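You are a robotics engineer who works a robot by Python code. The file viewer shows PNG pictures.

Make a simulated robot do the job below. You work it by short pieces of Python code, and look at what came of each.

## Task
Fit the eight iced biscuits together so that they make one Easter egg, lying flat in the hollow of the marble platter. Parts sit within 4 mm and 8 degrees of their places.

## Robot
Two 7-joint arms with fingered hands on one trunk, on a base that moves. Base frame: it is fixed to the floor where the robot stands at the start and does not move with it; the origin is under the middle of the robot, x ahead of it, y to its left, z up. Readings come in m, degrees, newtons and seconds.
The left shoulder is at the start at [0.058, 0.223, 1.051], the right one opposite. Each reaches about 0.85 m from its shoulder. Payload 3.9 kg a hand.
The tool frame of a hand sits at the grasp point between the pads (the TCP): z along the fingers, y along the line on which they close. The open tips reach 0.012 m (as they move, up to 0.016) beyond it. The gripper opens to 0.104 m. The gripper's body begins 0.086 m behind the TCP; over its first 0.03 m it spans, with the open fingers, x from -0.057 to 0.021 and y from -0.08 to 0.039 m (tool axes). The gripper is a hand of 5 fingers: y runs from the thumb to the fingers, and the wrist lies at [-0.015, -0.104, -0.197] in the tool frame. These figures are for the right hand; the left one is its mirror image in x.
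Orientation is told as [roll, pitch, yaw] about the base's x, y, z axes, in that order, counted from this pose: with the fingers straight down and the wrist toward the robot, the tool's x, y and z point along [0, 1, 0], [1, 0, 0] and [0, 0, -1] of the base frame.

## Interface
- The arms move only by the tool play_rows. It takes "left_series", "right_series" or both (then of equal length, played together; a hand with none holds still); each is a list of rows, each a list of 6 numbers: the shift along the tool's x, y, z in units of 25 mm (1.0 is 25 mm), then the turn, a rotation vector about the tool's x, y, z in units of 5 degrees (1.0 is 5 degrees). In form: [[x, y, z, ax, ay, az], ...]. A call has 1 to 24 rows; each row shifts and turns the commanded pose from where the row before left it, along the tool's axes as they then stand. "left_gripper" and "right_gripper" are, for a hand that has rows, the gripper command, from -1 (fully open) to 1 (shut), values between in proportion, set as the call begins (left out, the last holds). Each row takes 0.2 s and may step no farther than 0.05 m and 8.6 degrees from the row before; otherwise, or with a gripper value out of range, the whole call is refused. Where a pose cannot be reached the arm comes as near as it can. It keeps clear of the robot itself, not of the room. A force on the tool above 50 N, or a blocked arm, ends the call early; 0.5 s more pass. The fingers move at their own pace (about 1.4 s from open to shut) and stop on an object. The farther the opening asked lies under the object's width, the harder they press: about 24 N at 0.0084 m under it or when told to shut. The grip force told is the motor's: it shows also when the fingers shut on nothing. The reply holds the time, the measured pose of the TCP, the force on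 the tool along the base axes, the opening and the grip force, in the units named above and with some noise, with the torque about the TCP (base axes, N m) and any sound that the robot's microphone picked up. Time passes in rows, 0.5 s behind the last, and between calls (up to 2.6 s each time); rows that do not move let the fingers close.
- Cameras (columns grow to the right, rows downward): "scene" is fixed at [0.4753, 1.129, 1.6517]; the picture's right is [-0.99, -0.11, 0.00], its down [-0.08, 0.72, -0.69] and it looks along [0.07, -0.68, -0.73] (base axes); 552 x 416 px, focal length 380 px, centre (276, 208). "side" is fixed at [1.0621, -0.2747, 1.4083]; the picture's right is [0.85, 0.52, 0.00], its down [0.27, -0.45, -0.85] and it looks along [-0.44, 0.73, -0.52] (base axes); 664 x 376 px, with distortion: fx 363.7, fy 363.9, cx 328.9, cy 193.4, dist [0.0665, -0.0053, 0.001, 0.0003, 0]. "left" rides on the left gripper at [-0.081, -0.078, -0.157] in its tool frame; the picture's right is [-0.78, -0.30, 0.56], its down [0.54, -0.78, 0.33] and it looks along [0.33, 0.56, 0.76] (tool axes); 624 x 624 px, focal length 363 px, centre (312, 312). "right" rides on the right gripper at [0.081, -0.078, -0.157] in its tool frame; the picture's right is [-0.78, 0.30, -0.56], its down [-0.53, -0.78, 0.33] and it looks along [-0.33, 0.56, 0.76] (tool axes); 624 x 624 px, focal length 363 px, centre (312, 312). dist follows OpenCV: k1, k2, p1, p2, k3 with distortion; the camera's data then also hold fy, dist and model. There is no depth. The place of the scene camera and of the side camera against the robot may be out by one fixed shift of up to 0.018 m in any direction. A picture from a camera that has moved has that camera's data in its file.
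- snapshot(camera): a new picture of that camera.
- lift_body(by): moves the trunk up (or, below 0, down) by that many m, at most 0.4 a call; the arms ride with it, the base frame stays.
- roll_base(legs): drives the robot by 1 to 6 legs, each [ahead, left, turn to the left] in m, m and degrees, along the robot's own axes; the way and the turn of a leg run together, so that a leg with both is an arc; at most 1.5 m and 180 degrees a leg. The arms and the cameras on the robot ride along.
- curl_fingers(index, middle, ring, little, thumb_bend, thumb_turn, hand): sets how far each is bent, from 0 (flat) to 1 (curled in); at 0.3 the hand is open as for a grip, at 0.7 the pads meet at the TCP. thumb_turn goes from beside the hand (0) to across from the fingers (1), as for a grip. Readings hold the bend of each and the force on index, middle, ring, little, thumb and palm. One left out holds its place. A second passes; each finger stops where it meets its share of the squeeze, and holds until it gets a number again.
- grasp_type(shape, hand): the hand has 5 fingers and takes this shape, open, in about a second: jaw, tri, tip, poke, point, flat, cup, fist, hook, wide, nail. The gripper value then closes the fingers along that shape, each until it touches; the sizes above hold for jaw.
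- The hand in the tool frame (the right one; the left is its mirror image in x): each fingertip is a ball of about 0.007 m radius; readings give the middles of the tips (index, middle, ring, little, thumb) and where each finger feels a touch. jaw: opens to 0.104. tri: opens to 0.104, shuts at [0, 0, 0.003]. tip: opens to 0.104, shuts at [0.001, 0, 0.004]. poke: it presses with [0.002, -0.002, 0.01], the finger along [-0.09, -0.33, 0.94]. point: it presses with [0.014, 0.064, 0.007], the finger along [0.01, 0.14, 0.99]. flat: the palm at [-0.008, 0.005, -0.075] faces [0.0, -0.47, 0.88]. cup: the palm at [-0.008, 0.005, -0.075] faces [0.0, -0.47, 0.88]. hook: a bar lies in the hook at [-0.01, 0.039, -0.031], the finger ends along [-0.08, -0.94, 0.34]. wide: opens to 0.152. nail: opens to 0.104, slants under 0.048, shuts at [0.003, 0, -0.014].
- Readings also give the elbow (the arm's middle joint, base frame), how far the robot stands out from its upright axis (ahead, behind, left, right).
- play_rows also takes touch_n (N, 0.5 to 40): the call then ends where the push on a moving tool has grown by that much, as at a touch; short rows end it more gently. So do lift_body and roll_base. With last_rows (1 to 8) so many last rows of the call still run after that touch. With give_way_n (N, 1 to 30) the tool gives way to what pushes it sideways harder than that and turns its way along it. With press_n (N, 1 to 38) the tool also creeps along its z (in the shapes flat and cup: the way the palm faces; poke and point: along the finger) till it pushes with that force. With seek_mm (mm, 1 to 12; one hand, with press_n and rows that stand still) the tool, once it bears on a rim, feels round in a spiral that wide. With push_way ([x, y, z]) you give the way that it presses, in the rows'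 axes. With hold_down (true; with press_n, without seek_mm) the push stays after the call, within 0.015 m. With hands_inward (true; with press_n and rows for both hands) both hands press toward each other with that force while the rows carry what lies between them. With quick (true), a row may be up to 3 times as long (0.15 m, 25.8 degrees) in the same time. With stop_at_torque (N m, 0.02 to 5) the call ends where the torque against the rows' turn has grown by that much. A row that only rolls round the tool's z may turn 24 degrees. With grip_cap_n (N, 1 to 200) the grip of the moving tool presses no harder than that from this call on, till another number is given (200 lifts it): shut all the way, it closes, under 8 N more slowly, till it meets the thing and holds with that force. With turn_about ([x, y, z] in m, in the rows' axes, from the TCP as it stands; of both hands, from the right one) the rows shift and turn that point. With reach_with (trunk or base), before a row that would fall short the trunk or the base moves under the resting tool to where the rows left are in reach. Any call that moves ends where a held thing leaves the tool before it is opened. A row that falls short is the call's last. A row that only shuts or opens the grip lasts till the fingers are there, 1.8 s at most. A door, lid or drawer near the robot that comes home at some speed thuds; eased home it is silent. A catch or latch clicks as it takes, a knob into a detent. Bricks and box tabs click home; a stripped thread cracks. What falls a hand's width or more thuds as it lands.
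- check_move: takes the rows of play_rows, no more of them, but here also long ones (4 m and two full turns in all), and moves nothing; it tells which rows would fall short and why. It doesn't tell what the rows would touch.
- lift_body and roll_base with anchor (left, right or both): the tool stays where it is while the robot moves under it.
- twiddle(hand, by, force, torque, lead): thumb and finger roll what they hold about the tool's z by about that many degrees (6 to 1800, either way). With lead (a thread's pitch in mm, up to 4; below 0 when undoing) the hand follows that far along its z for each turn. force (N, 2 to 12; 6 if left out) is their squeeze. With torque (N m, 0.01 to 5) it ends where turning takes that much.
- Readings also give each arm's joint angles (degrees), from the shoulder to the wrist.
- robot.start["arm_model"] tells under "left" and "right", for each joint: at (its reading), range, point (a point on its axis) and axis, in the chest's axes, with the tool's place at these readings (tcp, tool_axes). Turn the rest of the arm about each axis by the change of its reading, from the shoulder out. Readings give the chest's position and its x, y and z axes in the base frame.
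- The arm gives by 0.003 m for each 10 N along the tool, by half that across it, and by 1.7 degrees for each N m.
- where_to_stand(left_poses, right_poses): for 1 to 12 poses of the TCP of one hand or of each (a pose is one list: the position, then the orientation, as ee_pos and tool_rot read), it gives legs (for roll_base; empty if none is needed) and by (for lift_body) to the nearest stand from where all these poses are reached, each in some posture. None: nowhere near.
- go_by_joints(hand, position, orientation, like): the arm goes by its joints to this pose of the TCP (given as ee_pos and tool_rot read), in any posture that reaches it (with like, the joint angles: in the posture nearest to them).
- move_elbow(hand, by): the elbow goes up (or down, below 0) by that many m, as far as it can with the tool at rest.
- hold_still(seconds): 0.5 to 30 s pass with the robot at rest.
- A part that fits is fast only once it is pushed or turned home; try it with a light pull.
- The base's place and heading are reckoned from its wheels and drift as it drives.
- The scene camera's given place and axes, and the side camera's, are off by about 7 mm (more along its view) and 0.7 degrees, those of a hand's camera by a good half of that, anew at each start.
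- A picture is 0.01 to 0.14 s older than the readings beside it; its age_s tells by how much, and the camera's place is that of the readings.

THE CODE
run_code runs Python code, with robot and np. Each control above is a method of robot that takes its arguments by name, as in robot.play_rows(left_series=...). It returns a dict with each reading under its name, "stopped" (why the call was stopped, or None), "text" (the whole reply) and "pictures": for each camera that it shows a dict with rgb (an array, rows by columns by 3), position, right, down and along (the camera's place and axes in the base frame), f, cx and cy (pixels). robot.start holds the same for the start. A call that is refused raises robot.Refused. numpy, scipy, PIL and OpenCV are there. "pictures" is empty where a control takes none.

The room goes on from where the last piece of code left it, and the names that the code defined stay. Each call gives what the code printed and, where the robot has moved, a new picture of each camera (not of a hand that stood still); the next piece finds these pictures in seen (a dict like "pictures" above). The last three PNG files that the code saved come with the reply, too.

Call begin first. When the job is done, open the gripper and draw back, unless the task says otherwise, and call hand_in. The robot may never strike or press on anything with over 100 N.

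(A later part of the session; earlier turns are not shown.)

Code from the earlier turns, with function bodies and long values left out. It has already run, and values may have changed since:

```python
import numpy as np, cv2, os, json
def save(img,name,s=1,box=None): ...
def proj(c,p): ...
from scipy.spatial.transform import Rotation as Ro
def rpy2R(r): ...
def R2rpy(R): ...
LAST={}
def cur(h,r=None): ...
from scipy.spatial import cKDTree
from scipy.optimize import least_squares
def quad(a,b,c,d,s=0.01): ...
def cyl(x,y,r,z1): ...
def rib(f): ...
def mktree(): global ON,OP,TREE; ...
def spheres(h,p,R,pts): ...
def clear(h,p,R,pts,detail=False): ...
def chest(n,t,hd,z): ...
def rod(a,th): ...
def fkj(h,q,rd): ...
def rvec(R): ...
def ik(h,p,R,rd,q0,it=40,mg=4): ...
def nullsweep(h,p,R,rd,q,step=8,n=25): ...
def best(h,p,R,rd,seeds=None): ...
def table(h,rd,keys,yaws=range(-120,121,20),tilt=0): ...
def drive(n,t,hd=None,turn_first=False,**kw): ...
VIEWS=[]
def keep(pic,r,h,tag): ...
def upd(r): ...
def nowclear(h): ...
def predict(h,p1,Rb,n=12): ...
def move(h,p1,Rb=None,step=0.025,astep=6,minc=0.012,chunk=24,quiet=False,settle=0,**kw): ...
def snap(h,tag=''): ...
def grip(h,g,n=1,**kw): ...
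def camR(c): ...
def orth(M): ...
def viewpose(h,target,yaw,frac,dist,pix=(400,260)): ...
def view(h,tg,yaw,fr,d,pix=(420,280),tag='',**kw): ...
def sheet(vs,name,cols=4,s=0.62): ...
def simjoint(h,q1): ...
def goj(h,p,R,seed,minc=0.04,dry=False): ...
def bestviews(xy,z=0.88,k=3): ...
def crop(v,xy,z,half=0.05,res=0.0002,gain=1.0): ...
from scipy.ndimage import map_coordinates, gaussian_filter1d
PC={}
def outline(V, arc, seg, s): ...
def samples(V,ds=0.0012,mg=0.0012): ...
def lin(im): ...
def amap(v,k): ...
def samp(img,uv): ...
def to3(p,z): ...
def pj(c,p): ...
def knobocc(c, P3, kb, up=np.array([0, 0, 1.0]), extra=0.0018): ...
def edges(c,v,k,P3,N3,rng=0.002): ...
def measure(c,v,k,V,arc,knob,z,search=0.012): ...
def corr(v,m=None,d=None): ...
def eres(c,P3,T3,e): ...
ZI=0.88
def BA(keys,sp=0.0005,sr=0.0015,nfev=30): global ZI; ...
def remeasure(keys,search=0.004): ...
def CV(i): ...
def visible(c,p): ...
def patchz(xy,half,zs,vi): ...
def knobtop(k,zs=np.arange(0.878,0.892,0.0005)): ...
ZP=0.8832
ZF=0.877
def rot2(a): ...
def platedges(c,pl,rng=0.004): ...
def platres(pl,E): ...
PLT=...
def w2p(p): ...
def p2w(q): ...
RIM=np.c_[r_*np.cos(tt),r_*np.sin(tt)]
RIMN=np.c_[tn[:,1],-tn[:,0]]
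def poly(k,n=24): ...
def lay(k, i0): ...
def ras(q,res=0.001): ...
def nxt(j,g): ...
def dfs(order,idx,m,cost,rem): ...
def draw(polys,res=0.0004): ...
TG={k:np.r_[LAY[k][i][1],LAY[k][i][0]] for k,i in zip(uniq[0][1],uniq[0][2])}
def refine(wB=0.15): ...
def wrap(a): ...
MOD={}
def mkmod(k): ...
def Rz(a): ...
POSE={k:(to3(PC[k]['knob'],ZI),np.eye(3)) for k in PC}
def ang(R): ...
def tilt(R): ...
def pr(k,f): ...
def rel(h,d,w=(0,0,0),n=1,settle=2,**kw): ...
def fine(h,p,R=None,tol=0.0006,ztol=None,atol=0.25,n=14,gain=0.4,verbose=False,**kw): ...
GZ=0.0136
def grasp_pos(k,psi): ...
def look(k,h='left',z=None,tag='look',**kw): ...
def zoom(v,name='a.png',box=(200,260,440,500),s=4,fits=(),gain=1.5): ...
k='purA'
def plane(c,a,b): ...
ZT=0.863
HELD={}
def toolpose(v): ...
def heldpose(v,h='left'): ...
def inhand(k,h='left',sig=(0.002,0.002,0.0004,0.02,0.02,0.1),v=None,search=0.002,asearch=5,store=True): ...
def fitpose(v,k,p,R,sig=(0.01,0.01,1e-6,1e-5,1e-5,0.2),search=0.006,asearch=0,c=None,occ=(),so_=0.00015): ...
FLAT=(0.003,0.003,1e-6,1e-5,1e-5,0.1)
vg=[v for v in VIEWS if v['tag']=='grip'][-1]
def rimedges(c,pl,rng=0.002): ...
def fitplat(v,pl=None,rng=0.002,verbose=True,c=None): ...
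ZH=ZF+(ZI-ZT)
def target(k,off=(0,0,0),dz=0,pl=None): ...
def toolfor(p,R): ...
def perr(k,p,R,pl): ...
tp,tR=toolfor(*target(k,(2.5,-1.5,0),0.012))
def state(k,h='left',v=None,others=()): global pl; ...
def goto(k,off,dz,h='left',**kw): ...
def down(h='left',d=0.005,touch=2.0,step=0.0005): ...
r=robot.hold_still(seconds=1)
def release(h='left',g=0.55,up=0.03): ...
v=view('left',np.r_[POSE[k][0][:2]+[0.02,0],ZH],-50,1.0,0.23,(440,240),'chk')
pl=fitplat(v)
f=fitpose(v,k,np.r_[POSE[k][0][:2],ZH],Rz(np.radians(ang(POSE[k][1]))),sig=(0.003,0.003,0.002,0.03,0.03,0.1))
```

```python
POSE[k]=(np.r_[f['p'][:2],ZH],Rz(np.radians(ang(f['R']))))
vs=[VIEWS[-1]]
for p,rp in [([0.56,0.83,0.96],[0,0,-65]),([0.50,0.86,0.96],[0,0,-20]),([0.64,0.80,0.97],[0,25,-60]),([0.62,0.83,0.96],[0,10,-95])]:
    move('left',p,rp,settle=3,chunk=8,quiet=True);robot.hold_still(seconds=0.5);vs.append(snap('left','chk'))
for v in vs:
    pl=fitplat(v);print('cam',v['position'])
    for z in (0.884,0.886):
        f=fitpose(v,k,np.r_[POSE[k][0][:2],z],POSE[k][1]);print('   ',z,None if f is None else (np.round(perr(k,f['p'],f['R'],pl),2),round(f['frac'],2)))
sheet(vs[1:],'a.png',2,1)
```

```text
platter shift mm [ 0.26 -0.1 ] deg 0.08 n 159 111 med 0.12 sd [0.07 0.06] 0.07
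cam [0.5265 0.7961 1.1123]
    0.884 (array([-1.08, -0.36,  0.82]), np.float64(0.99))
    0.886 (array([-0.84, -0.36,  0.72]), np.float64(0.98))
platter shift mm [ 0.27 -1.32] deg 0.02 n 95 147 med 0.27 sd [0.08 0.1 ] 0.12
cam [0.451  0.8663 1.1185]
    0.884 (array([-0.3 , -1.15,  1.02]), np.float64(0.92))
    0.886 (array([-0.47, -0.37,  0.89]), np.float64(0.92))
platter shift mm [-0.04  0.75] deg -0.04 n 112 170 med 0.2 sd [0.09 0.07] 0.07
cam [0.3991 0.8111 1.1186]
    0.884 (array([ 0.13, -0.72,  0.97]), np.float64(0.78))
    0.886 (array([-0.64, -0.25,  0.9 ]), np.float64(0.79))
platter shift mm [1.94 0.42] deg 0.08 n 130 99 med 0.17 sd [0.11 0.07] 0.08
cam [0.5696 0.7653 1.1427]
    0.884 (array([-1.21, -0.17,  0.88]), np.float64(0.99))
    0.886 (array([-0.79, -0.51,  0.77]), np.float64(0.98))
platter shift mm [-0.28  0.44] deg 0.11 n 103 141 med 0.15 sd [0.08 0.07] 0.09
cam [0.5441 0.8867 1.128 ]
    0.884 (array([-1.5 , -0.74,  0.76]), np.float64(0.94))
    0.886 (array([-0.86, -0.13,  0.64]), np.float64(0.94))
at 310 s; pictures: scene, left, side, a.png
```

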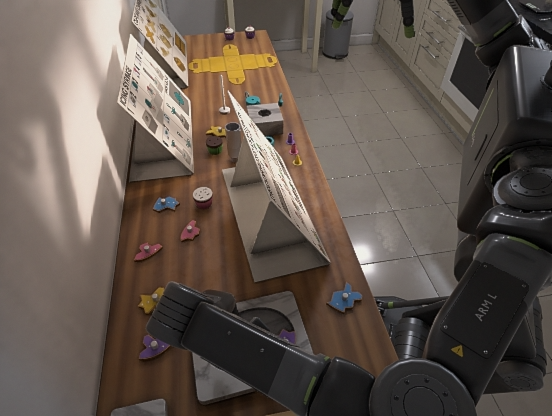

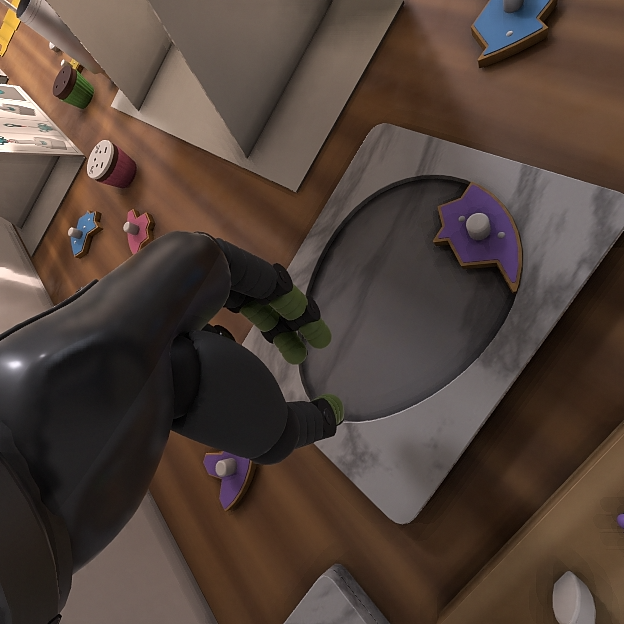

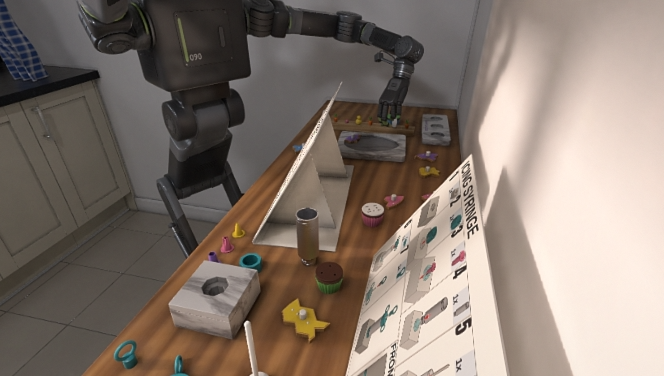

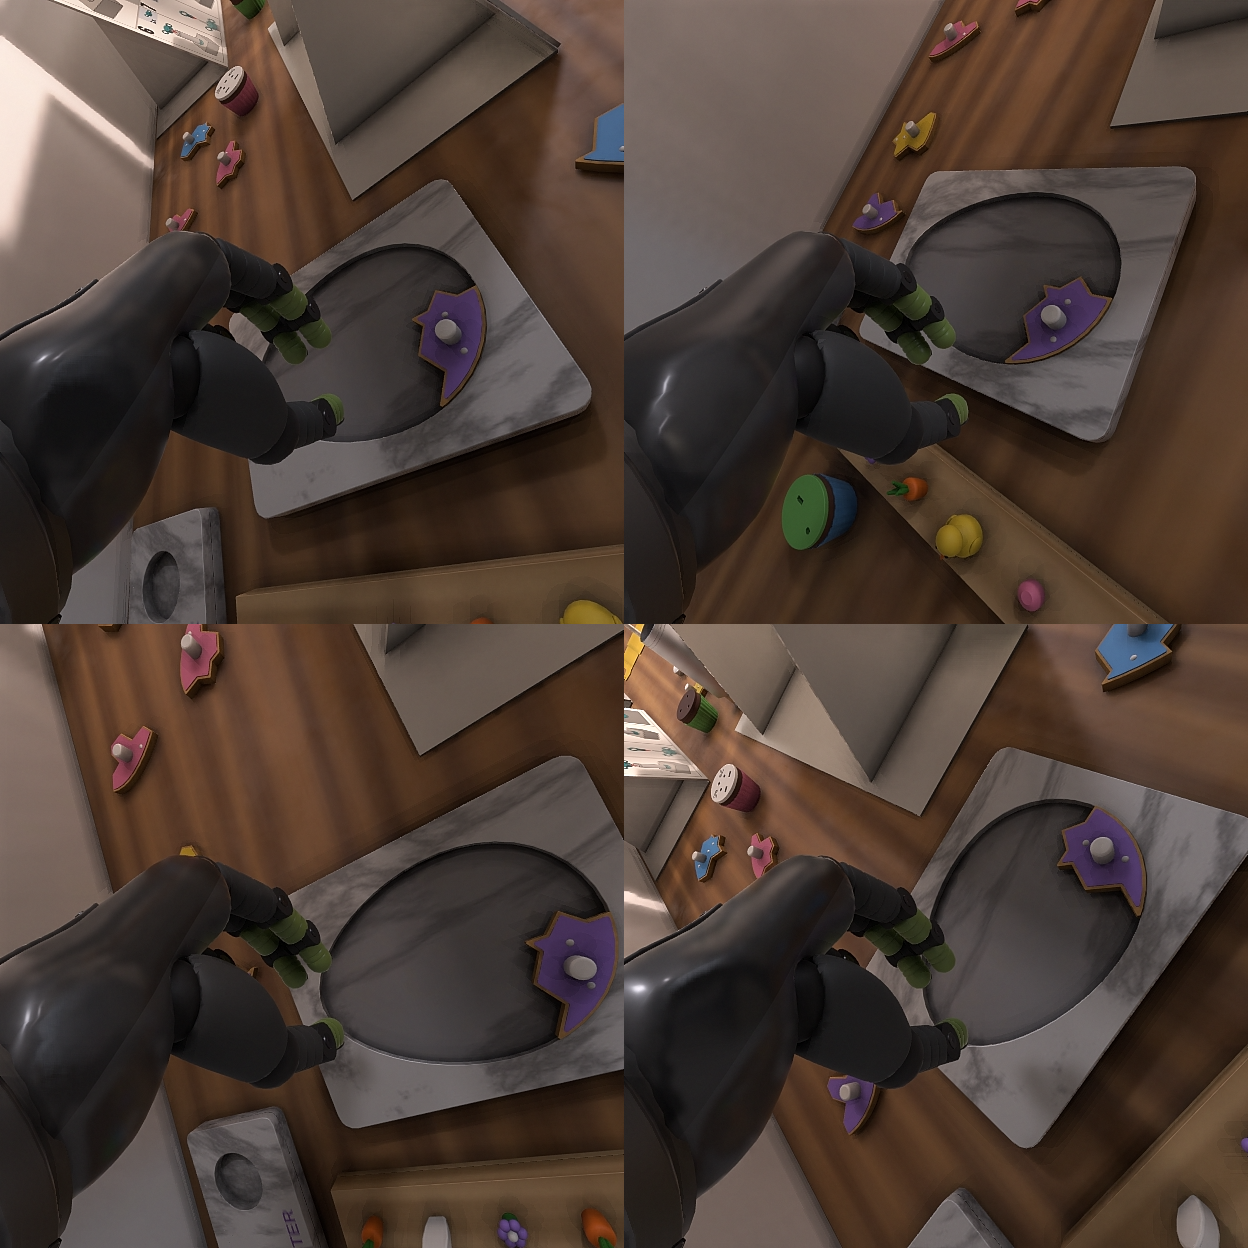

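```python
ZH=0.8862;ZT=0.861;THK=ZH-ZF
PLACED={}
def setplaced(k,e): PLACED[k]=np.array(e,float);POSE[k]=target(k,e,0,PLT)
setplaced('purA',(-0.7,-0.3,0.8))
def fitcam(v,use=None,sp=0.001,sr=0.002,d0=None,skip=(),occ=(),verbose=True,rng0=0.003,plat=True,occpoly=None):
    d=np.zeros(6) if d0 is None else d0.copy();dp=d.copy();use=[k for k in (PLACED if use is None else use) if k not in skip]
    kn=[POSE[k][0] for k in use]+list(occ)
    for rg in (rng0,0.0012,0.0008):
        c=corr(v,d=d);PP=[];TT=[];EE=[];WW=[];cnt=[]
        if plat:
            E=platedges(c,PLT,rg);F=rimedges(c,PLT,rg);R=rot2(PLT[2])
            if len(E):
                n=np.array([(1,0),(-1,0),(0,1),(0,-1)],float)[E[:,0].astype(int)]@R.T
                PP.append(to3(E[:,1:]-n*platres(PLT,E)[:,None],ZP-0.0003));TT.append(to3(np.c_[n[:,1],-n[:,0]],0));EE.append(proj(c,to3(E[:,1:],ZP-0.0003)));WW.append(np.full(len(E),0.5))
            if len(F):
                ii=F[:,0].astype(int);pw=to3(RIM[ii]@R.T+PLT[:2],ZP);keep_=np.ones(len(F),bool)
                for k in list(PLACED)+list(skip):
                    a0=poly(k)[:24]@rot2(TG[k][2]).T+TG[k][:2];keep_&=cKDTree(a0).query(RIM[ii])[0]>0.008
                n=RIMN[ii]@R.T
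                if keep_.any(): PP.append(pw[keep_]);TT.append(to3(np.c_[n[:,1],-n[:,0]],0)[keep_]);EE.append(proj(c,to3(F[:,1:],ZP))[keep_]);WW.append(np.full(keep_.sum(),0.35))
                cnt+=[len(E),int(keep_.sum())]
        for k in use:
            p,R3=POSE[k];Pw=MOD[k][0]@R3.T+p;Nw=MOD[k][1]@R3.T
            if ((Pw-c['position'])@c['along']).min()<0.03: continue
            e=edges(c,v,k,Pw,Nw,min(rg,0.002));ok=np.isfinite(e[:,0])
            for kb in kn: ok&=~knobocc(c,Pw,kb)
            if occpoly is not None: ok&=np.array([cv2.pointPolygonTest(occpoly,(float(a),float(b)),True)<-4 for a,b in proj(c,Pw)])
            cnt.append((k,int(ok.sum())))
            if ok.sum()>10: PP.append(Pw[ok]);TT.append(np.c_[Nw[:,1],-Nw[:,0],Nw[:,2]][ok]);EE.append(e[ok]);WW.append(np.full(ok.sum(),0.35))
        if not PP: return corr(v),d
        PP,TT,EE,WW=map(np.concatenate,(PP,TT,EE,WW))
        def f(x):
            r=eres(corr(v,d=x),PP,TT,EE)/0.4;return np.r_[WW*np.sign(r)*np.sqrt(np.log1p(r*r)),(x-dp)/np.r_[[sp]*3,[sr]*3]]
        so=least_squares(f,d,x_scale=[0.001]*3+[0.002]*3);d=so.x
    c=corr(v,d=d)
    if verbose: print('cam d mm',np.round(d[:3]*1000,2),'deg',np.round(np.degrees(d[3:]),2),cnt,'med px',round(np.median(abs(eres(c,PP,TT,EE))),2))
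    return c,d
for v in vs:
    c,d=fitcam(v,use=[]);f=fitpose(v,k,*POSE[k],c=c,search=0.002);print('    ',np.round(perr(k,f['p'],f['R'],PLT),2))
def feas(h,p,psis,z=None):
    out=[]
    for ps in psis:
        b=best(h,np.array(p),rpy2R([0,0,ps]),LAST);out.append('%d:%s'%(ps,'-' if b[1] is None else '%d%s'%(b[0]*1000,b[2][1][:4])))
    print(' '.join(out))
for kk in ['purB','yelA','pinkA','pinkB','blue1','blue2']: print(kk,end=' ');feas('left',POSE[kk][0]+[0,0,GZ],range(-100,61,20))
for kk in ['purB','yelA','blue2','pinkA']: print('T',kk,end=' ');feas('left',target(kk,pl=PLT)[0]+[0,0,GZ],range(-120,41,20))
```

```text
cam d mm [-0.19  0.37  0.8 ] deg [ 0.01  0.02 -0.01] [159, 109] med px 0.11
     [-0.82 -0.16  0.82]
cam d mm [-0.2   0.36 -0.96] deg [0.14 0.02 0.  ] [94, 108] med px 0.16
     [-0.74 -0.24  0.77]
cam d mm [ 0.28 -0.79 -0.55] deg [-0.01 -0.01 -0.03] [112, 130] med px 0.14
     [-0.7  -0.26  0.82]
cam d mm [-1.58 -0.14  1.06] deg [-0.01  0.08 -0.08] [131, 97] med px 0.12
     [-0.89 -0.15  0.81]
cam d mm [ 0.12 -0.62 -0.71] deg [-0.03 -0.01 -0.01] [103, 129] med px 0.1
     [-0.89 -0.21  0.69]
purB -100:- -80:- -60:25wall -40:21wall -20:23wall 0:31wall 20:36wall 40:42wall 60:50stan
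yelA -100:- -80:- -60:23wall -40:19wall -20:21wall 0:29wall 20:34wall 40:40wall 60:48wall
pinkA -100:- -80:- -60:33sign -40:34sign -20:19sign 0:3sign 20:-12sign 40:-27sign 60:-
pinkB -100:- -80:- -60:- -40:- -20:- 0:- 20:- 40:- 60:-
blue1 -100:- -80:- -60:- -40:- -20:- 0:- 20:- 40:- 60:-
blue2 -100:20sign -80:29sign -60:- -40:- -20:- 0:- 20:- 40:- 60:46sign
T purB -120:94sign -100:98rack -80:106rack -60:103rack -40:102sign -20:66sign 0:27sign 20:-9sign 40:-9sign
T yelA -120:105rack -100:109rack -80:118rack -60:114sign -40:77sign -20:39sign 0:4sign 20:-2sign 40:1sign
T blue2 -120:94rack -100:98rack -80:105rack -60:103rack -40:100sign -20:64sign 0:40sign 20:38sign 40:23sign
T pinkA -120:79wall -100:91rack -80:96rack -60:94rack -40:97rack -20:89stan 0:77sign 20:77sign 40:53sign
at 310 s; pictures: none, as the robot has not moved
```

```python
def elbow_to(h,z):
    dz=z-LAST[h+'_elbow'][2]
    if abs(dz)>0.015: r=robot.move_elbow(hand=h,by=float(dz));upd(r);print('elbow',r[h+'_elbow'],r[h+'_joint angles'],nowclear(h))
def hover(k,psi,h='left',minc=0.012,g=0.45,search=0.008):
    grip(h,g)
    p=grasp_pos(k,psi)
    move(h,p+[0,0,0.055],[0,0,psi],chunk=6,minc=minc)
    move(h,p+[0,0,0.03],[0,0,psi],settle=2,minc=minc,quiet=True)
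    return look(k,h,search=search,asearch=5)
def take(k,psi,h='left',minc=0.01,up=0.035,cap=8):
    p=grasp_pos(k,psi)
    r=move(h,p+[0,0,0.003],[0,0,psi],step=0.005,touch_n=4,minc=minc,quiet=True)
    if r['stopped']: raise Exception('touched on the way down')
    print('fine',fine(h,p,[0,0,psi],tol=0.001,ztol=0.0007))
    r=grip(h,1,grip_cap_n=cap,n=9);print('grip',r[h+'_width'],r[h+'_finger forces'],r[h+'_touch'] if h+'_touch' in r else None,r[h+'_ft_force'])
    v=snap(h,'grip');f=fitpose(v,k,*POSE[k],asearch=10,sig=(0.01,0.01,0.0006,1e-5,1e-5,0.2),search=0.003);pr(k,f)
    tp,tR=toolpose(v);HELD.update(p=tR.T@(f['p']-tp),R=tR.T@f['R'],k=k);print('in tool',np.round(HELD['p']*1000,2))
    if min(np.array(r[h+'_finger forces'])[[0,1,4]])<1: raise Exception('a finger does not touch')
    r=move(h,cur(h)[0]+[0,0,up],step=0.008,minc=0.0,settle=2);print(r[h+'_finger forces'])
    v,f=inhand(k,h,sig=FLAT);return v,f
k='purB';psi=-45
move('left',[0.66,0.81,0.97],[0,0,psi],chunk=6)
v,f=hover(k,psi);zoom(v,fits=[(k,POSE[k])])
```

```text
left pos [0.6581, 0.8115, 0.971] rot [-0.4, 0.2, -44.8] F [0.1, 0.3, -0.3] w 0.0234 q [60.4, 79.3, -70.6, 93.4, 97.6, -45.6, -22.3] elb [0.3269, 1.0205, 1.2232] clr (0.125, 'rack', 7) chest [0.0761, 0.5301, 1.2556]
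left pos [0.7747, 0.8227, 0.9401] rot [0.0, 0.1, -45.2] F [0.0, 0.7, -0.1] w 0.0274 q [64.9, 57.7, -68.5, 55.3, 103.9, -53.0, -43.9] elb [0.4119, 0.9473, 1.1837] clr (0.021, 'wall', 5) chest [0.0768, 0.5291, 1.2574]
purB p(mm) [772.63 820.92 870.3 ] ang -0.22 tilt [-0.  0.] n 128 (0.70) med 0.16 sd [0.09 0.07 0.   0.   0.   0.2 ]
at 316 s; pictures: scene, left, side, a.png
```

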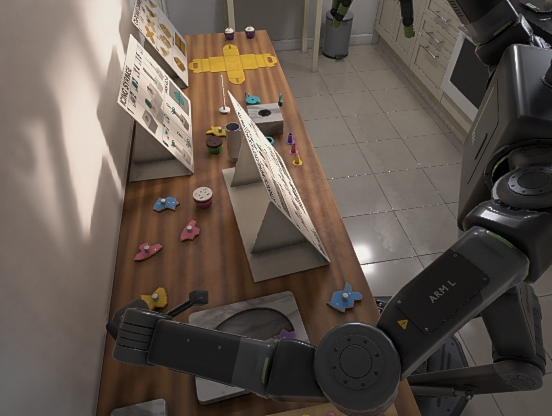

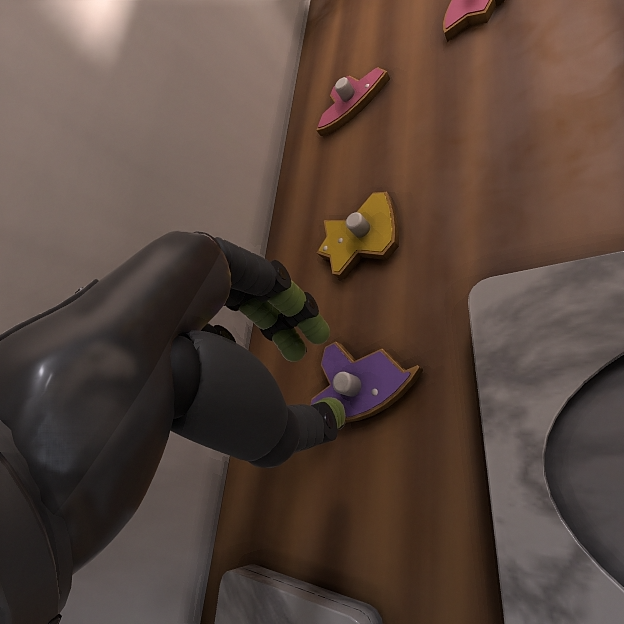

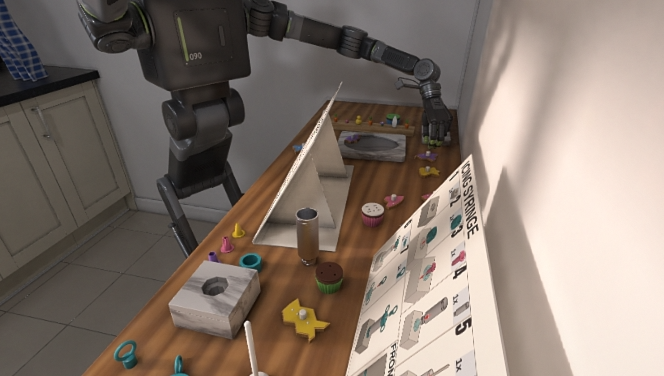

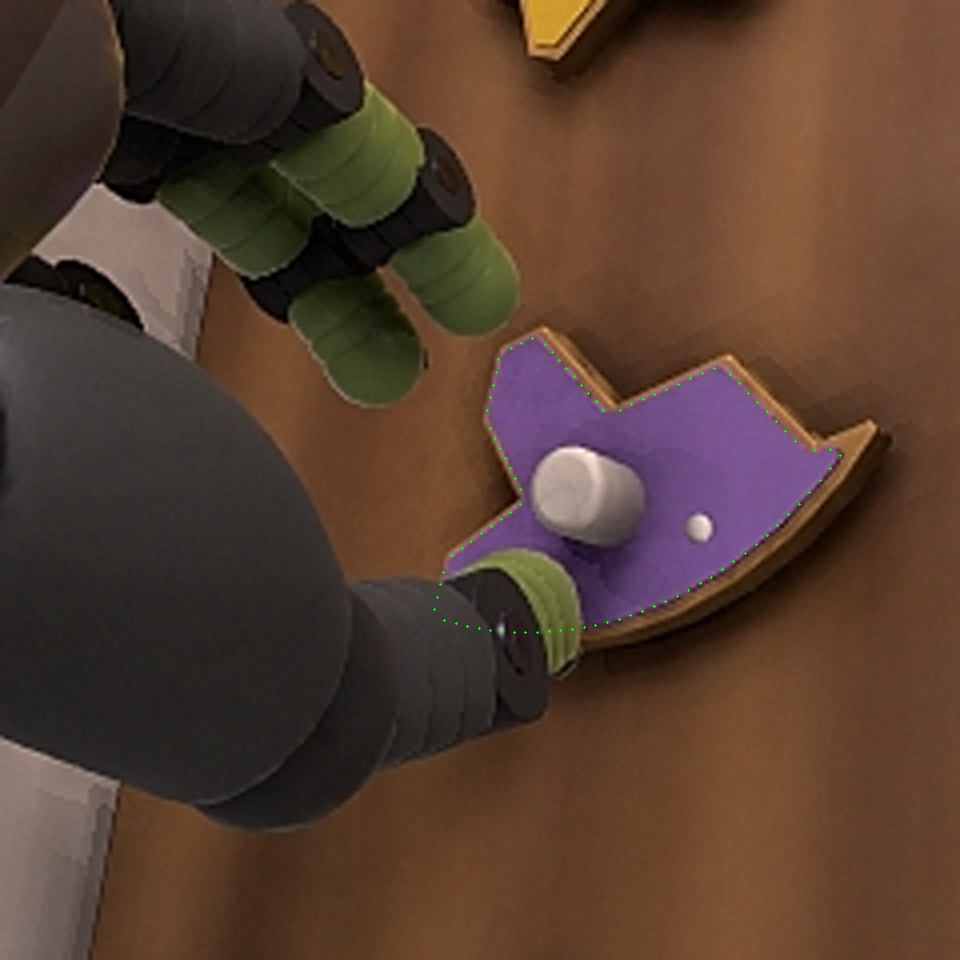

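```python
def putdown(k,xy,psi,z,h='left',carry=0.04,minc=0.012):
    tR=rpy2R([0,0,psi]);tp=np.r_[xy,z]-tR@HELD['p']
    move(h,tp+[0,0,carry],tR,chunk=6,minc=minc)
    move(h,tp+[0,0,0.004],tR,step=0.006,minc=minc,quiet=True,touch_n=4)
    r=down(h,d=0.008,touch=2.0)
    v,f=inhand(k,h,sig=FLAT);print('height at touch',round((f['p'][2]-z)*1000,2))
    POSE[k]=(np.r_[f['p'][:2],z],Rz(np.radians(ang(f['R']))))
    if f['p'][2]-z>0.003: raise Exception('not down')
    release(h)
v,f=take(k,psi,up=0.05)
putdown(k,p2w([0.025,0.0]),10,ZH)
v,f=look(k)
```

```text
fine (array([0.48, 0.07, 0.9 ]), 13)
grip 0.0022 [5.0, 3.3, 0.0, 0.0, 7.8, 0.1] [[-0.0053, 0.0066, 0.0039], [0.0049, 0.0058, 0.0035], None, None, [-0.0001, -0.0041, 0.0028]] [0.5, 0.7, -0.1]
purB p(mm) [774.45 820.7  870.44] ang -4.83 tilt [-0.  0.] n 61 (0.34) med 0.15 sd [0.37 0.14 0.58 0.   0.   0.43]
in tool [ 0.55  2.98 14.39]
left pos [0.7715, 0.8215, 0.9335] rot [-0.1, -0.1, -45.0] F [0.2, -0.3, -0.5] w 0.002 q [63.5, 57.7, -67.8, 55.6, 104.0, -52.2, -43.9] elb [0.4093, 0.9405, 1.1804] clr (0.024, 'wall', 5) chest [0.0761, 0.5308, 1.2586]
[5.4, 3.5, 0.1, 0.1, 6.5, 0.0]
purB p(mm) [773.62 820.22 918.38] ang -2.93 tilt [-0.12 -0.12] n 64 (0.35) med 0.19 sd [0.19 0.14 0.   0.   0.   0.43]
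  in tool mm [ 0.28  2.43 14.39] change mm [-0.27 -0.56 -0.  ] deg [-0.   0.  -1.8]
left pos [0.5996, 0.8024, 0.9421] rot [0.0, -0.4, 10.1] F [0.7, 0.1, -0.3] w 0.0033 q [52.9, 81.3, -73.6, 120.5, 36.5, -63.7, 79.6] elb [0.3125, 1.0269, 1.2234] clr (0.042, 'sign_b', 8) chest [0.0749, 0.5301, 1.2589]
down: stopped in row 11 (left hand): the force [0.5977, 0.8005, 0.9011] [0.6, 0.3, 1.5]
purB p(mm) [599.03 802.57 886.45] ang 51.22 tilt [ 0.42 -0.18] n 64 (0.35) med 0.19 sd [0.17 0.18 0.   0.   0.   0.42]
  in tool mm [ 0.47  2.2  14.39] change mm [ 0.2  -0.23  0.  ] deg [-0.    0.    0.64]
height at touch 0.25
open 0.0212 [0.0, 0.0, 0.0, 0.1, 0.1, 0.0] [-0.6, -0.5, -0.7]
left pos [0.5996, 0.8016, 0.9292] rot [0.0, 0.4, 9.8] F [0.1, -0.5, -0.7] w 0.0212 q [53.5, 80.3, -76.5, 119.3, 35.2, -62.5, 80.8] elb [0.317, 1.0237, 1.2196] clr (0.046, 'sign_b', 8) chest [0.0749, 0.53, 1.2593]
purB p(mm) [598.81 800.92 886.2 ] ang 50.72 tilt [-0. -0.] n 124 (0.68) med 0.24 sd [0.08 0.11 0.   0.   0.   0.24]
at 347 s; pictures: scene, left, side
```

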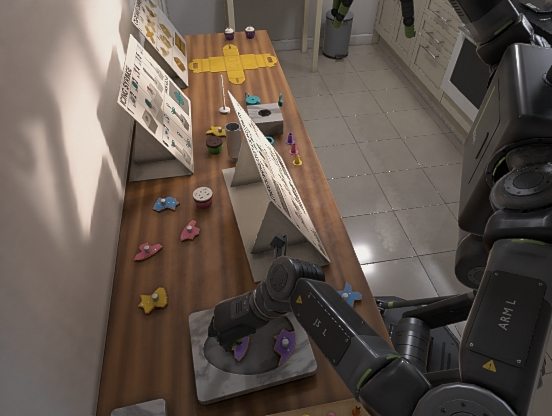

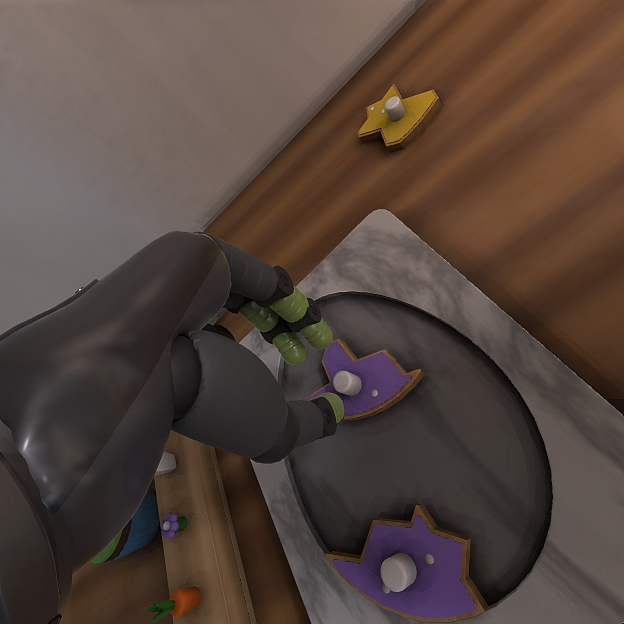

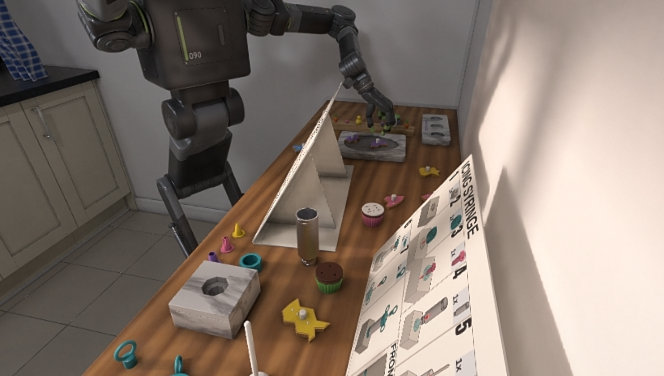

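```python
BORD=0.00175
def outer(k,b=None):
    b=BORD if b is None else b
    p=poly(k,30);e=np.roll(p,-1,0)-p;e/=np.linalg.norm(e,axis=1)[:,None];n=np.c_[-e[:,1],e[:,0]];n0=np.roll(n,1,0)
    m=(n+n0)/(1+(n*n0).sum(1))[:,None];q=p+m*b
    out=[]
    for a,c in zip(q,np.roll(q,-1,0)):
        nn=max(1,int(np.linalg.norm(c-a)/0.0005));out.append(a+(c-a)*np.arange(nn)[:,None]/nn)
    return np.vstack(out)
OUT={k:outer(k) for k in PC}
def placedpts(k,e): return OUT[k]@rot2(TG[k][2]+np.radians(e[2])).T+TG[k][:2]+np.array(e[:2])/1000
from scipy.ndimage import distance_transform_edt
RES_=0.0001
def sdfmap(placed):
    m=np.zeros((2100,1600),np.uint8);f=lambda q:np.round(np.c_[0.08-q[:,1],0.105-q[:,0]]/RES_*16).astype(np.int32)
    cv2.fillPoly(m,[f(RIM)],1,shift=4)
    for kk,e in placed.items(): cv2.fillPoly(m,[f(placedpts(kk,e))],0,shift=4)
    return (cv2.distanceTransform(m,cv2.DIST_L2,cv2.DIST_MASK_PRECISE)-cv2.distanceTransform(1-m,cv2.DIST_L2,cv2.DIST_MASK_PRECISE))*RES_*1000
def gapof(k,e,sd):
    q=placedpts(k,e);return map_coordinates(sd,[(0.105-q[:,0])/RES_,(0.08-q[:,1])/RES_],order=1).min()
def room(k,xs=(-1,0,1,2,3,4,6),placed=None):
    sd=sdfmap({a:b for a,b in (placed or PLACED).items() if a!=k})
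    for x in xs:
        b=max((gapof(k,(x,y,a),sd),y,a) for y in np.arange(-3,3.01,0.2) for a in np.arange(-3,3.01,0.5));print('x',x,'best gap %.2f at y %.1f ang %.1f'%b)
    return sd
print('purA to wall',gapof('purA',PLACED['purA'],sdfmap({})),'nominal',gapof('purA',(0,0,0),sdfmap({})))
sd=room('purB')
psi=-90
move('left',cur('left')[0]+[0,0,0.02],quiet=True)
v,f=hover(k,psi);v,f=take(k,psi,up=0.03);zoom(v,fits=[(k,(f['p'],f['R']))],gain=2)
```

```text
purA to wall 0.32130516 nominal 0.60918283
x -1 best gap -0.22 at y 0.0 ang -0.5
x 0 best gap 0.46 at y -0.2 ang 0.0
x 1 best gap 0.92 at y -1.0 ang 1.5
x 2 best gap 1.25 at y -1.8 ang 3.0
x 3 best gap 1.09 at y -2.4 ang 3.0
x 4 best gap 0.80 at y -3.0 ang 3.0
x 6 best gap -0.47 at y -3.0 ang 3.0
left pos [0.5983, 0.8003, 0.9559] rot [0.0, -0.4, -89.9] F [0.6, 1.2, 0.6] w 0.0257 q [60.3, 77.0, -72.6, 87.5, 121.0, -65.0, -76.6] elb [0.333, 1.0139, 1.2197] clr (0.106, 'rack', 7) chest [0.0756, 0.5302, 1.2586]
purB p(mm) [599.46 799.81 886.2 ] ang 51.21 tilt [-0. -0.] n 113 (0.62) med 0.14 sd [0.06 0.11 0.   0.   0.   0.17]
fine (array([ 0.64, -1.51,  0.3 ]), 13)
grip 0.0002 [4.1, 3.6, 0.0, 0.0, 6.7, 0.1] [[-0.0049, 0.0043, 0.0047], [0.0048, 0.0061, 0.004], None, None, [-0.0007, -0.0049, 0.0028]] [0.1, -0.2, -0.3]
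purB p(mm) [600.84 799.72 886.26] ang 51.33 tilt [-0. -0.] n 79 (0.43) med 0.25 sd [0.25 0.26 0.59 0.   0.   0.29]
in tool [ 0.96  1.99 13.94]
left pos [0.5986, 0.8013, 0.9296] rot [-0.3, -0.1, -89.8] F [-0.2, 0.6, -1.2] w 0.0002 q [56.7, 74.9, -71.6, 85.0, 120.4, -63.4, -78.4] elb [0.3408, 1.0079, 1.2085] clr (0.098, 'rack', 7) chest [0.0754, 0.5303, 1.2586]
[4.1, 3.6, 0.0, 0.1, 6.4, 0.1]
purB p(mm) [599.55 798.74 916.62] ang 51.12 tilt [ 0.02 -0.08] n 75 (0.41) med 0.36 sd [0.15 0.22 0.   0.   0.   0.3 ]
  in tool mm [ 0.89  1.65 13.94] change mm [-0.08 -0.33 -0.  ] deg [ 0.   -0.    0.11]
at 371 s; pictures: scene, left, side, a.png
```

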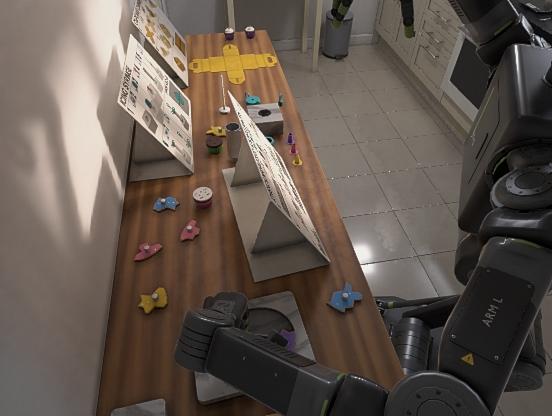

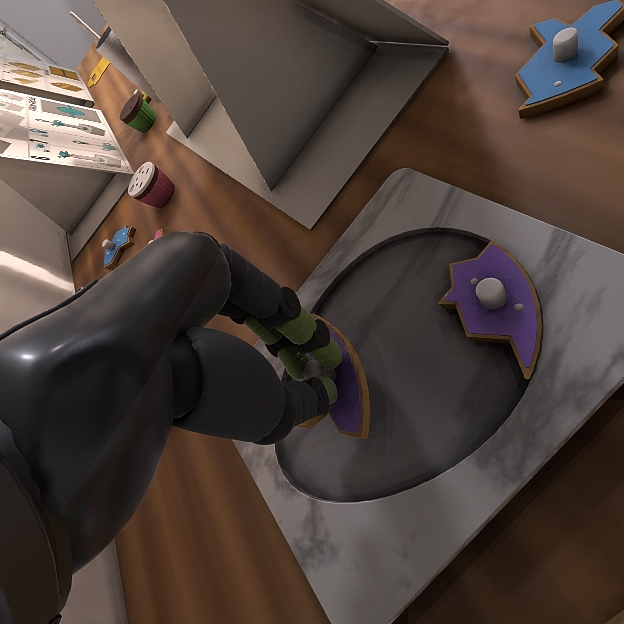

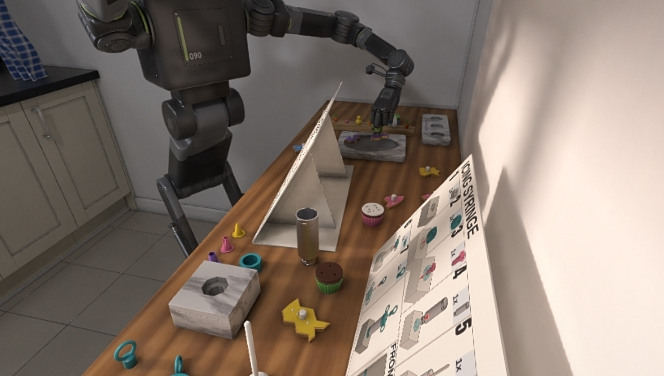

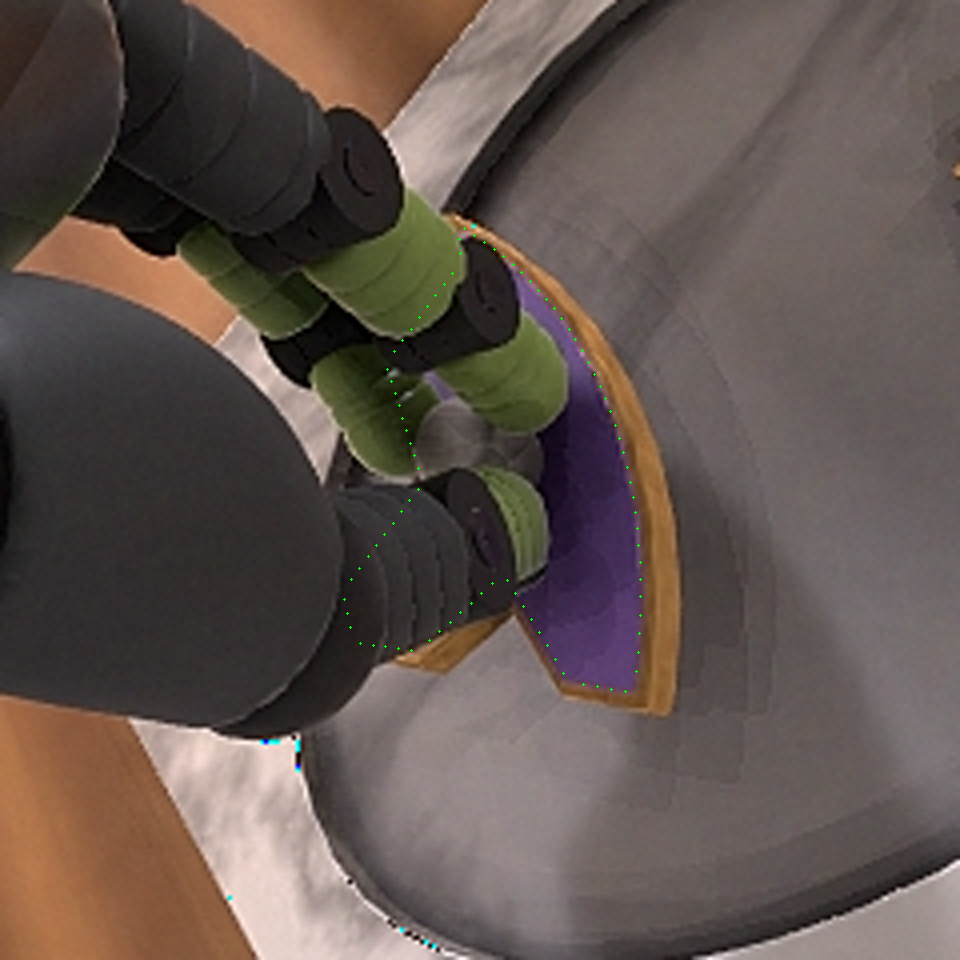

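```python
print(LAST['left_fingertips'])
inhand(k,sig=(0.002,0.002,0.001,0.05,0.05,0.1),v=v,store=False)
def worldheld(v,c):
    # held pose expressed through the corrected camera
    p,R=heldpose(v);c0=corr(v);Q=camR(c)@camR(c0).T
    return c['position']+Q@(p-c0['position']),Q@R
def state(k,h='left',sig=FLAT,show_=True):
    global DELTA
    v,f=inhand(k,h,sig=sig,search=0.0014,asearch=2.5)
    p,R=heldpose(v);op=cv2.convexHull(proj(corr(v),np.vstack([to3(OUT[k],0),to3(OUT[k],-THK)])@R.T+p).astype(np.float32))
    c,d=fitcam(v,skip=[k],occpoly=op)
    pw,Rw=worldheld(v,c);DELTA=(pw-p,ang(Rw)-ang(R))
    e=perr(k,pw,Rw,PLT);r=robot.hold_still(seconds=0.5);upd(r)
    print('  ERR',np.round(e,2),'height %.2f'%((pw[2]-ZH)*1000),'F',r[h+'_ft_force'],r[h+'_finger forces'][:5])
    return v,e,(pw[2]-ZH)*1000
DELTA=(np.zeros(3),0)
def goal(k,off,dz):
    p,R=target(k,off,dz,PLT);return toolfor(p-DELTA[0],Rz(np.radians(-DELTA[1]))@R)
def goto(k,off,dz,h='left',**kw): return fine(h,*goal(k,off,dz),**kw)
off=(1.6,-1.4,2.4)
tp,tR=goal(k,off,0.03);print(R2rpy(tR));move('left',tp,tR,chunk=6)
tp,tR=goal(k,off,0.013);move('left',tp,tR,step=0.005,settle=2)
v,e,hh=state(k);zoom(v,fits=[(k,heldpose(v))],gain=2)
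```

```text
[[-0.01, 0.0067, 0.0043], [0.0091, 0.0102, 0.0033], [0.0253, -0.0047, -0.0638], [0.0368, -0.0058, -0.0693], [0.001, -0.0099, 0.0023]]
purB p(mm) [599.64 798.96 916.63] ang 51.69 tilt [-3.8  -2.34] n 76 (0.42) med 0.16 sd [0.41 0.49 0.93 1.6  1.94 0.62]
  in tool mm [ 0.97  1.44 13.93] change mm [ 0.09 -0.21 -0.01] deg [ 2.23  3.84 -0.52]
[ -0.3103  -0.1565 -34.5747]
left pos [0.5221, 0.7452, 0.9303] rot [-0.2, -0.1, -34.9] F [0.0, -0.2, -1.3] w 0.0005 q [48.6, 88.9, -76.8, 127.7, 47.8, -35.8, 37.9] elb [0.2777, 1.0426, 1.247] clr (0.096, 'sign_b', 8) chest [0.0749, 0.53, 1.2592]
left pos [0.5236, 0.7461, 0.9126] rot [-0.4, -0.1, -34.4] F [-0.4, -0.2, -0.3] w 0.0005 q [46.8, 87.4, -77.9, 126.0, 43.8, -34.2, 40.6] elb [0.2856, 1.0397, 1.2416] clr (0.094, 'sign_b', 8) chest [0.0751, 0.5301, 1.2592]
purB p(mm) [525.95 747.23 899.76] ang 108.43 tilt [-0.05 -0.02] n 72 (0.40) med 0.21 sd [0.25 0.09 0.   0.   0.   0.31]
  in tool mm [ 0.52  1.42 13.94] change mm [-0.36 -0.23  0.  ] deg [-0.01  0.01 -2.  ]
cam d mm [ 0.09 -1.61 -0.68] deg [-0.05 -0.    0.01] [69, 0, ('purA', 127)] med px 0.13
  ERR [ 3.11 -1.86  4.52] height 12.87 F [0.2, 0.1, -0.4] [5.0, 4.4, 0.0, 0.0, 6.7]
at 376 s; pictures: scene, left, side, a.png
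```

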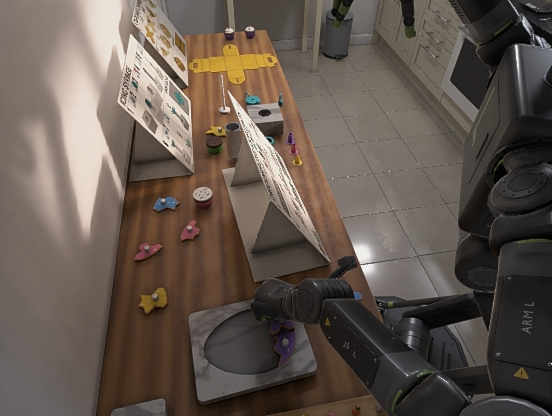

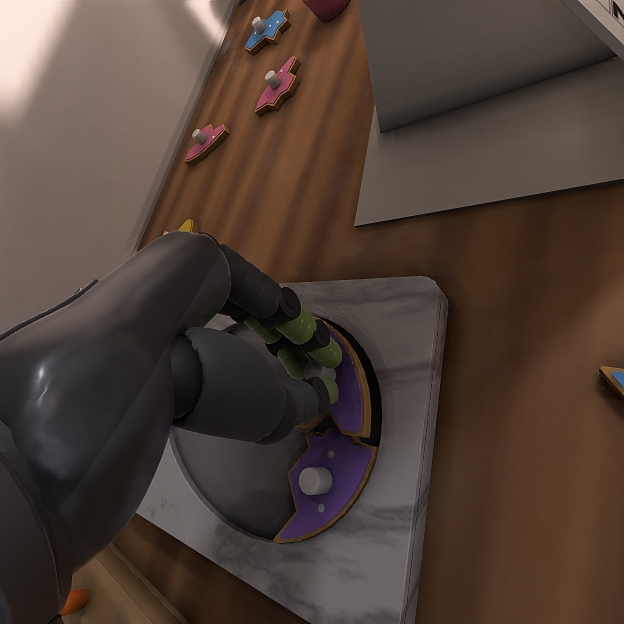

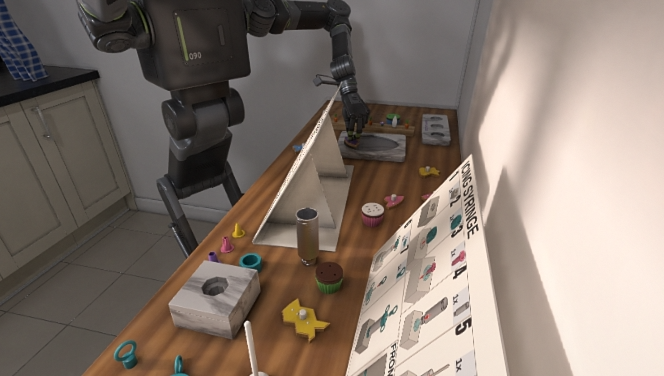

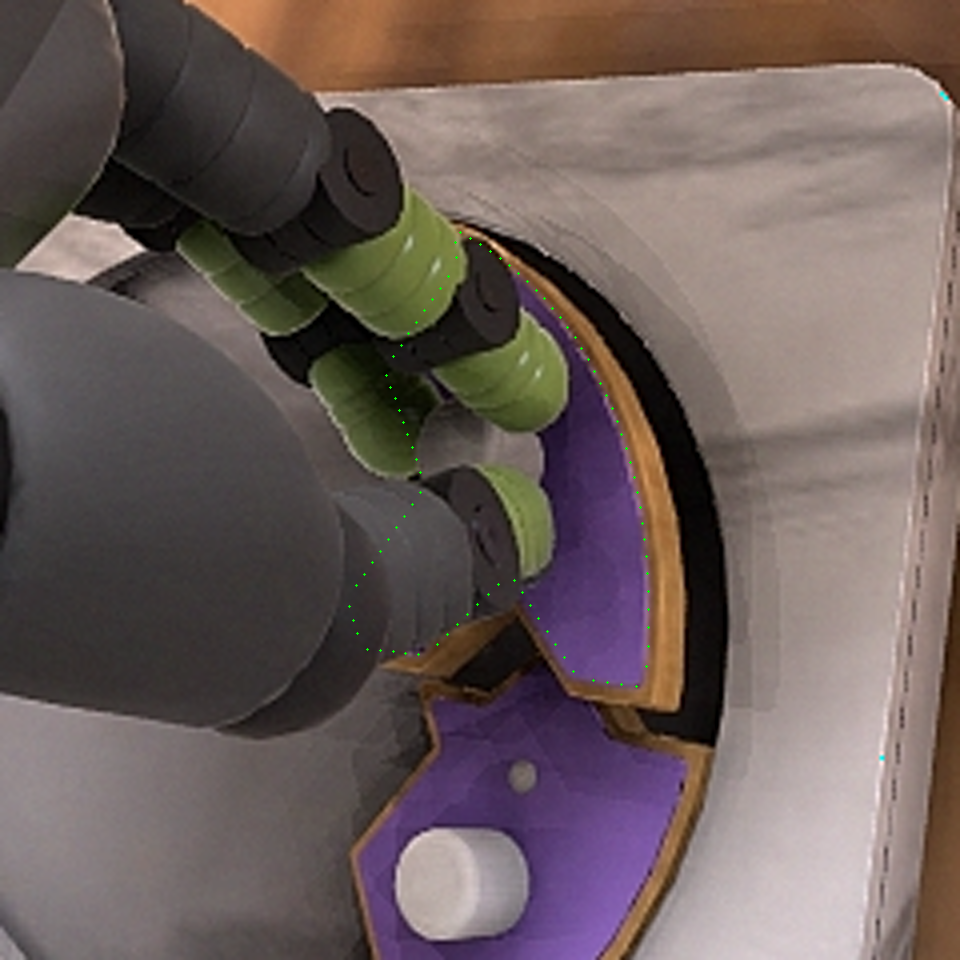

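```python
print(goto(k,off,0.0115,tol=0.0008,ztol=0.001))
v,e,hh=state(k)
print(goto(k,off,0.0105,tol=0.0006,ztol=0.001))
r=down(d=0.009,touch=2.0,step=0.0006)
v,e,hh=state(k);zoom(v,fits=[(k,heldpose(v))],gain=2)
```

```text
(array([ 0.06, -0.44,  0.37]), 9)
purB p(mm) [524.52 746.74 898.87] ang 102.83 tilt [ 0.15 -0.02] n 76 (0.42) med 0.24 sd [0.26 0.1  0.   0.   0.   0.33]
  in tool mm [ 1.44  2.23 13.93] change mm [ 0.92  0.81 -0.01] deg [ 0.02 -0.    3.66]
cam d mm [ 0.97 -0.04 -0.54] deg [ 0.01 -0.   -0.06] [70, 0, ('purA', 121)] med px 0.11
  ERR [ 3.03 -0.63 -1.15] height 12.15 F [-0.2, -0.1, -0.2] [5.4, 5.5, 0.1, 0.1, 6.1]
(array([-0.32, -0.4 ,  0.34]), 13)
down: None [0.5209, 0.7455, 0.9039] [1.7, -0.3, 1.7]
purB p(mm) [523.39 744.55 889.54] ang 107.84 tilt [-0.11  0.05] n 74 (0.41) med 0.51 sd [0.27 0.11 0.   0.   0.   0.36]
  in tool mm [ 1.46  2.46 13.93] change mm [0.02 0.23 0.  ] deg [-0.01  0.01 -1.3 ]
cam d mm [ 0.61 -0.06 -0.18] deg [ 0.06 -0.01  0.03] [62, 0, ('purA', 124)] med px 0.14
  ERR [ 0.96 -1.86  3.94] height 3.22 F [0.9, -1.2, 0.8] [3.0, 4.5, 0.0, 0.0, 5.6]
at 398 s; pictures: scene, left, side, a.png
```

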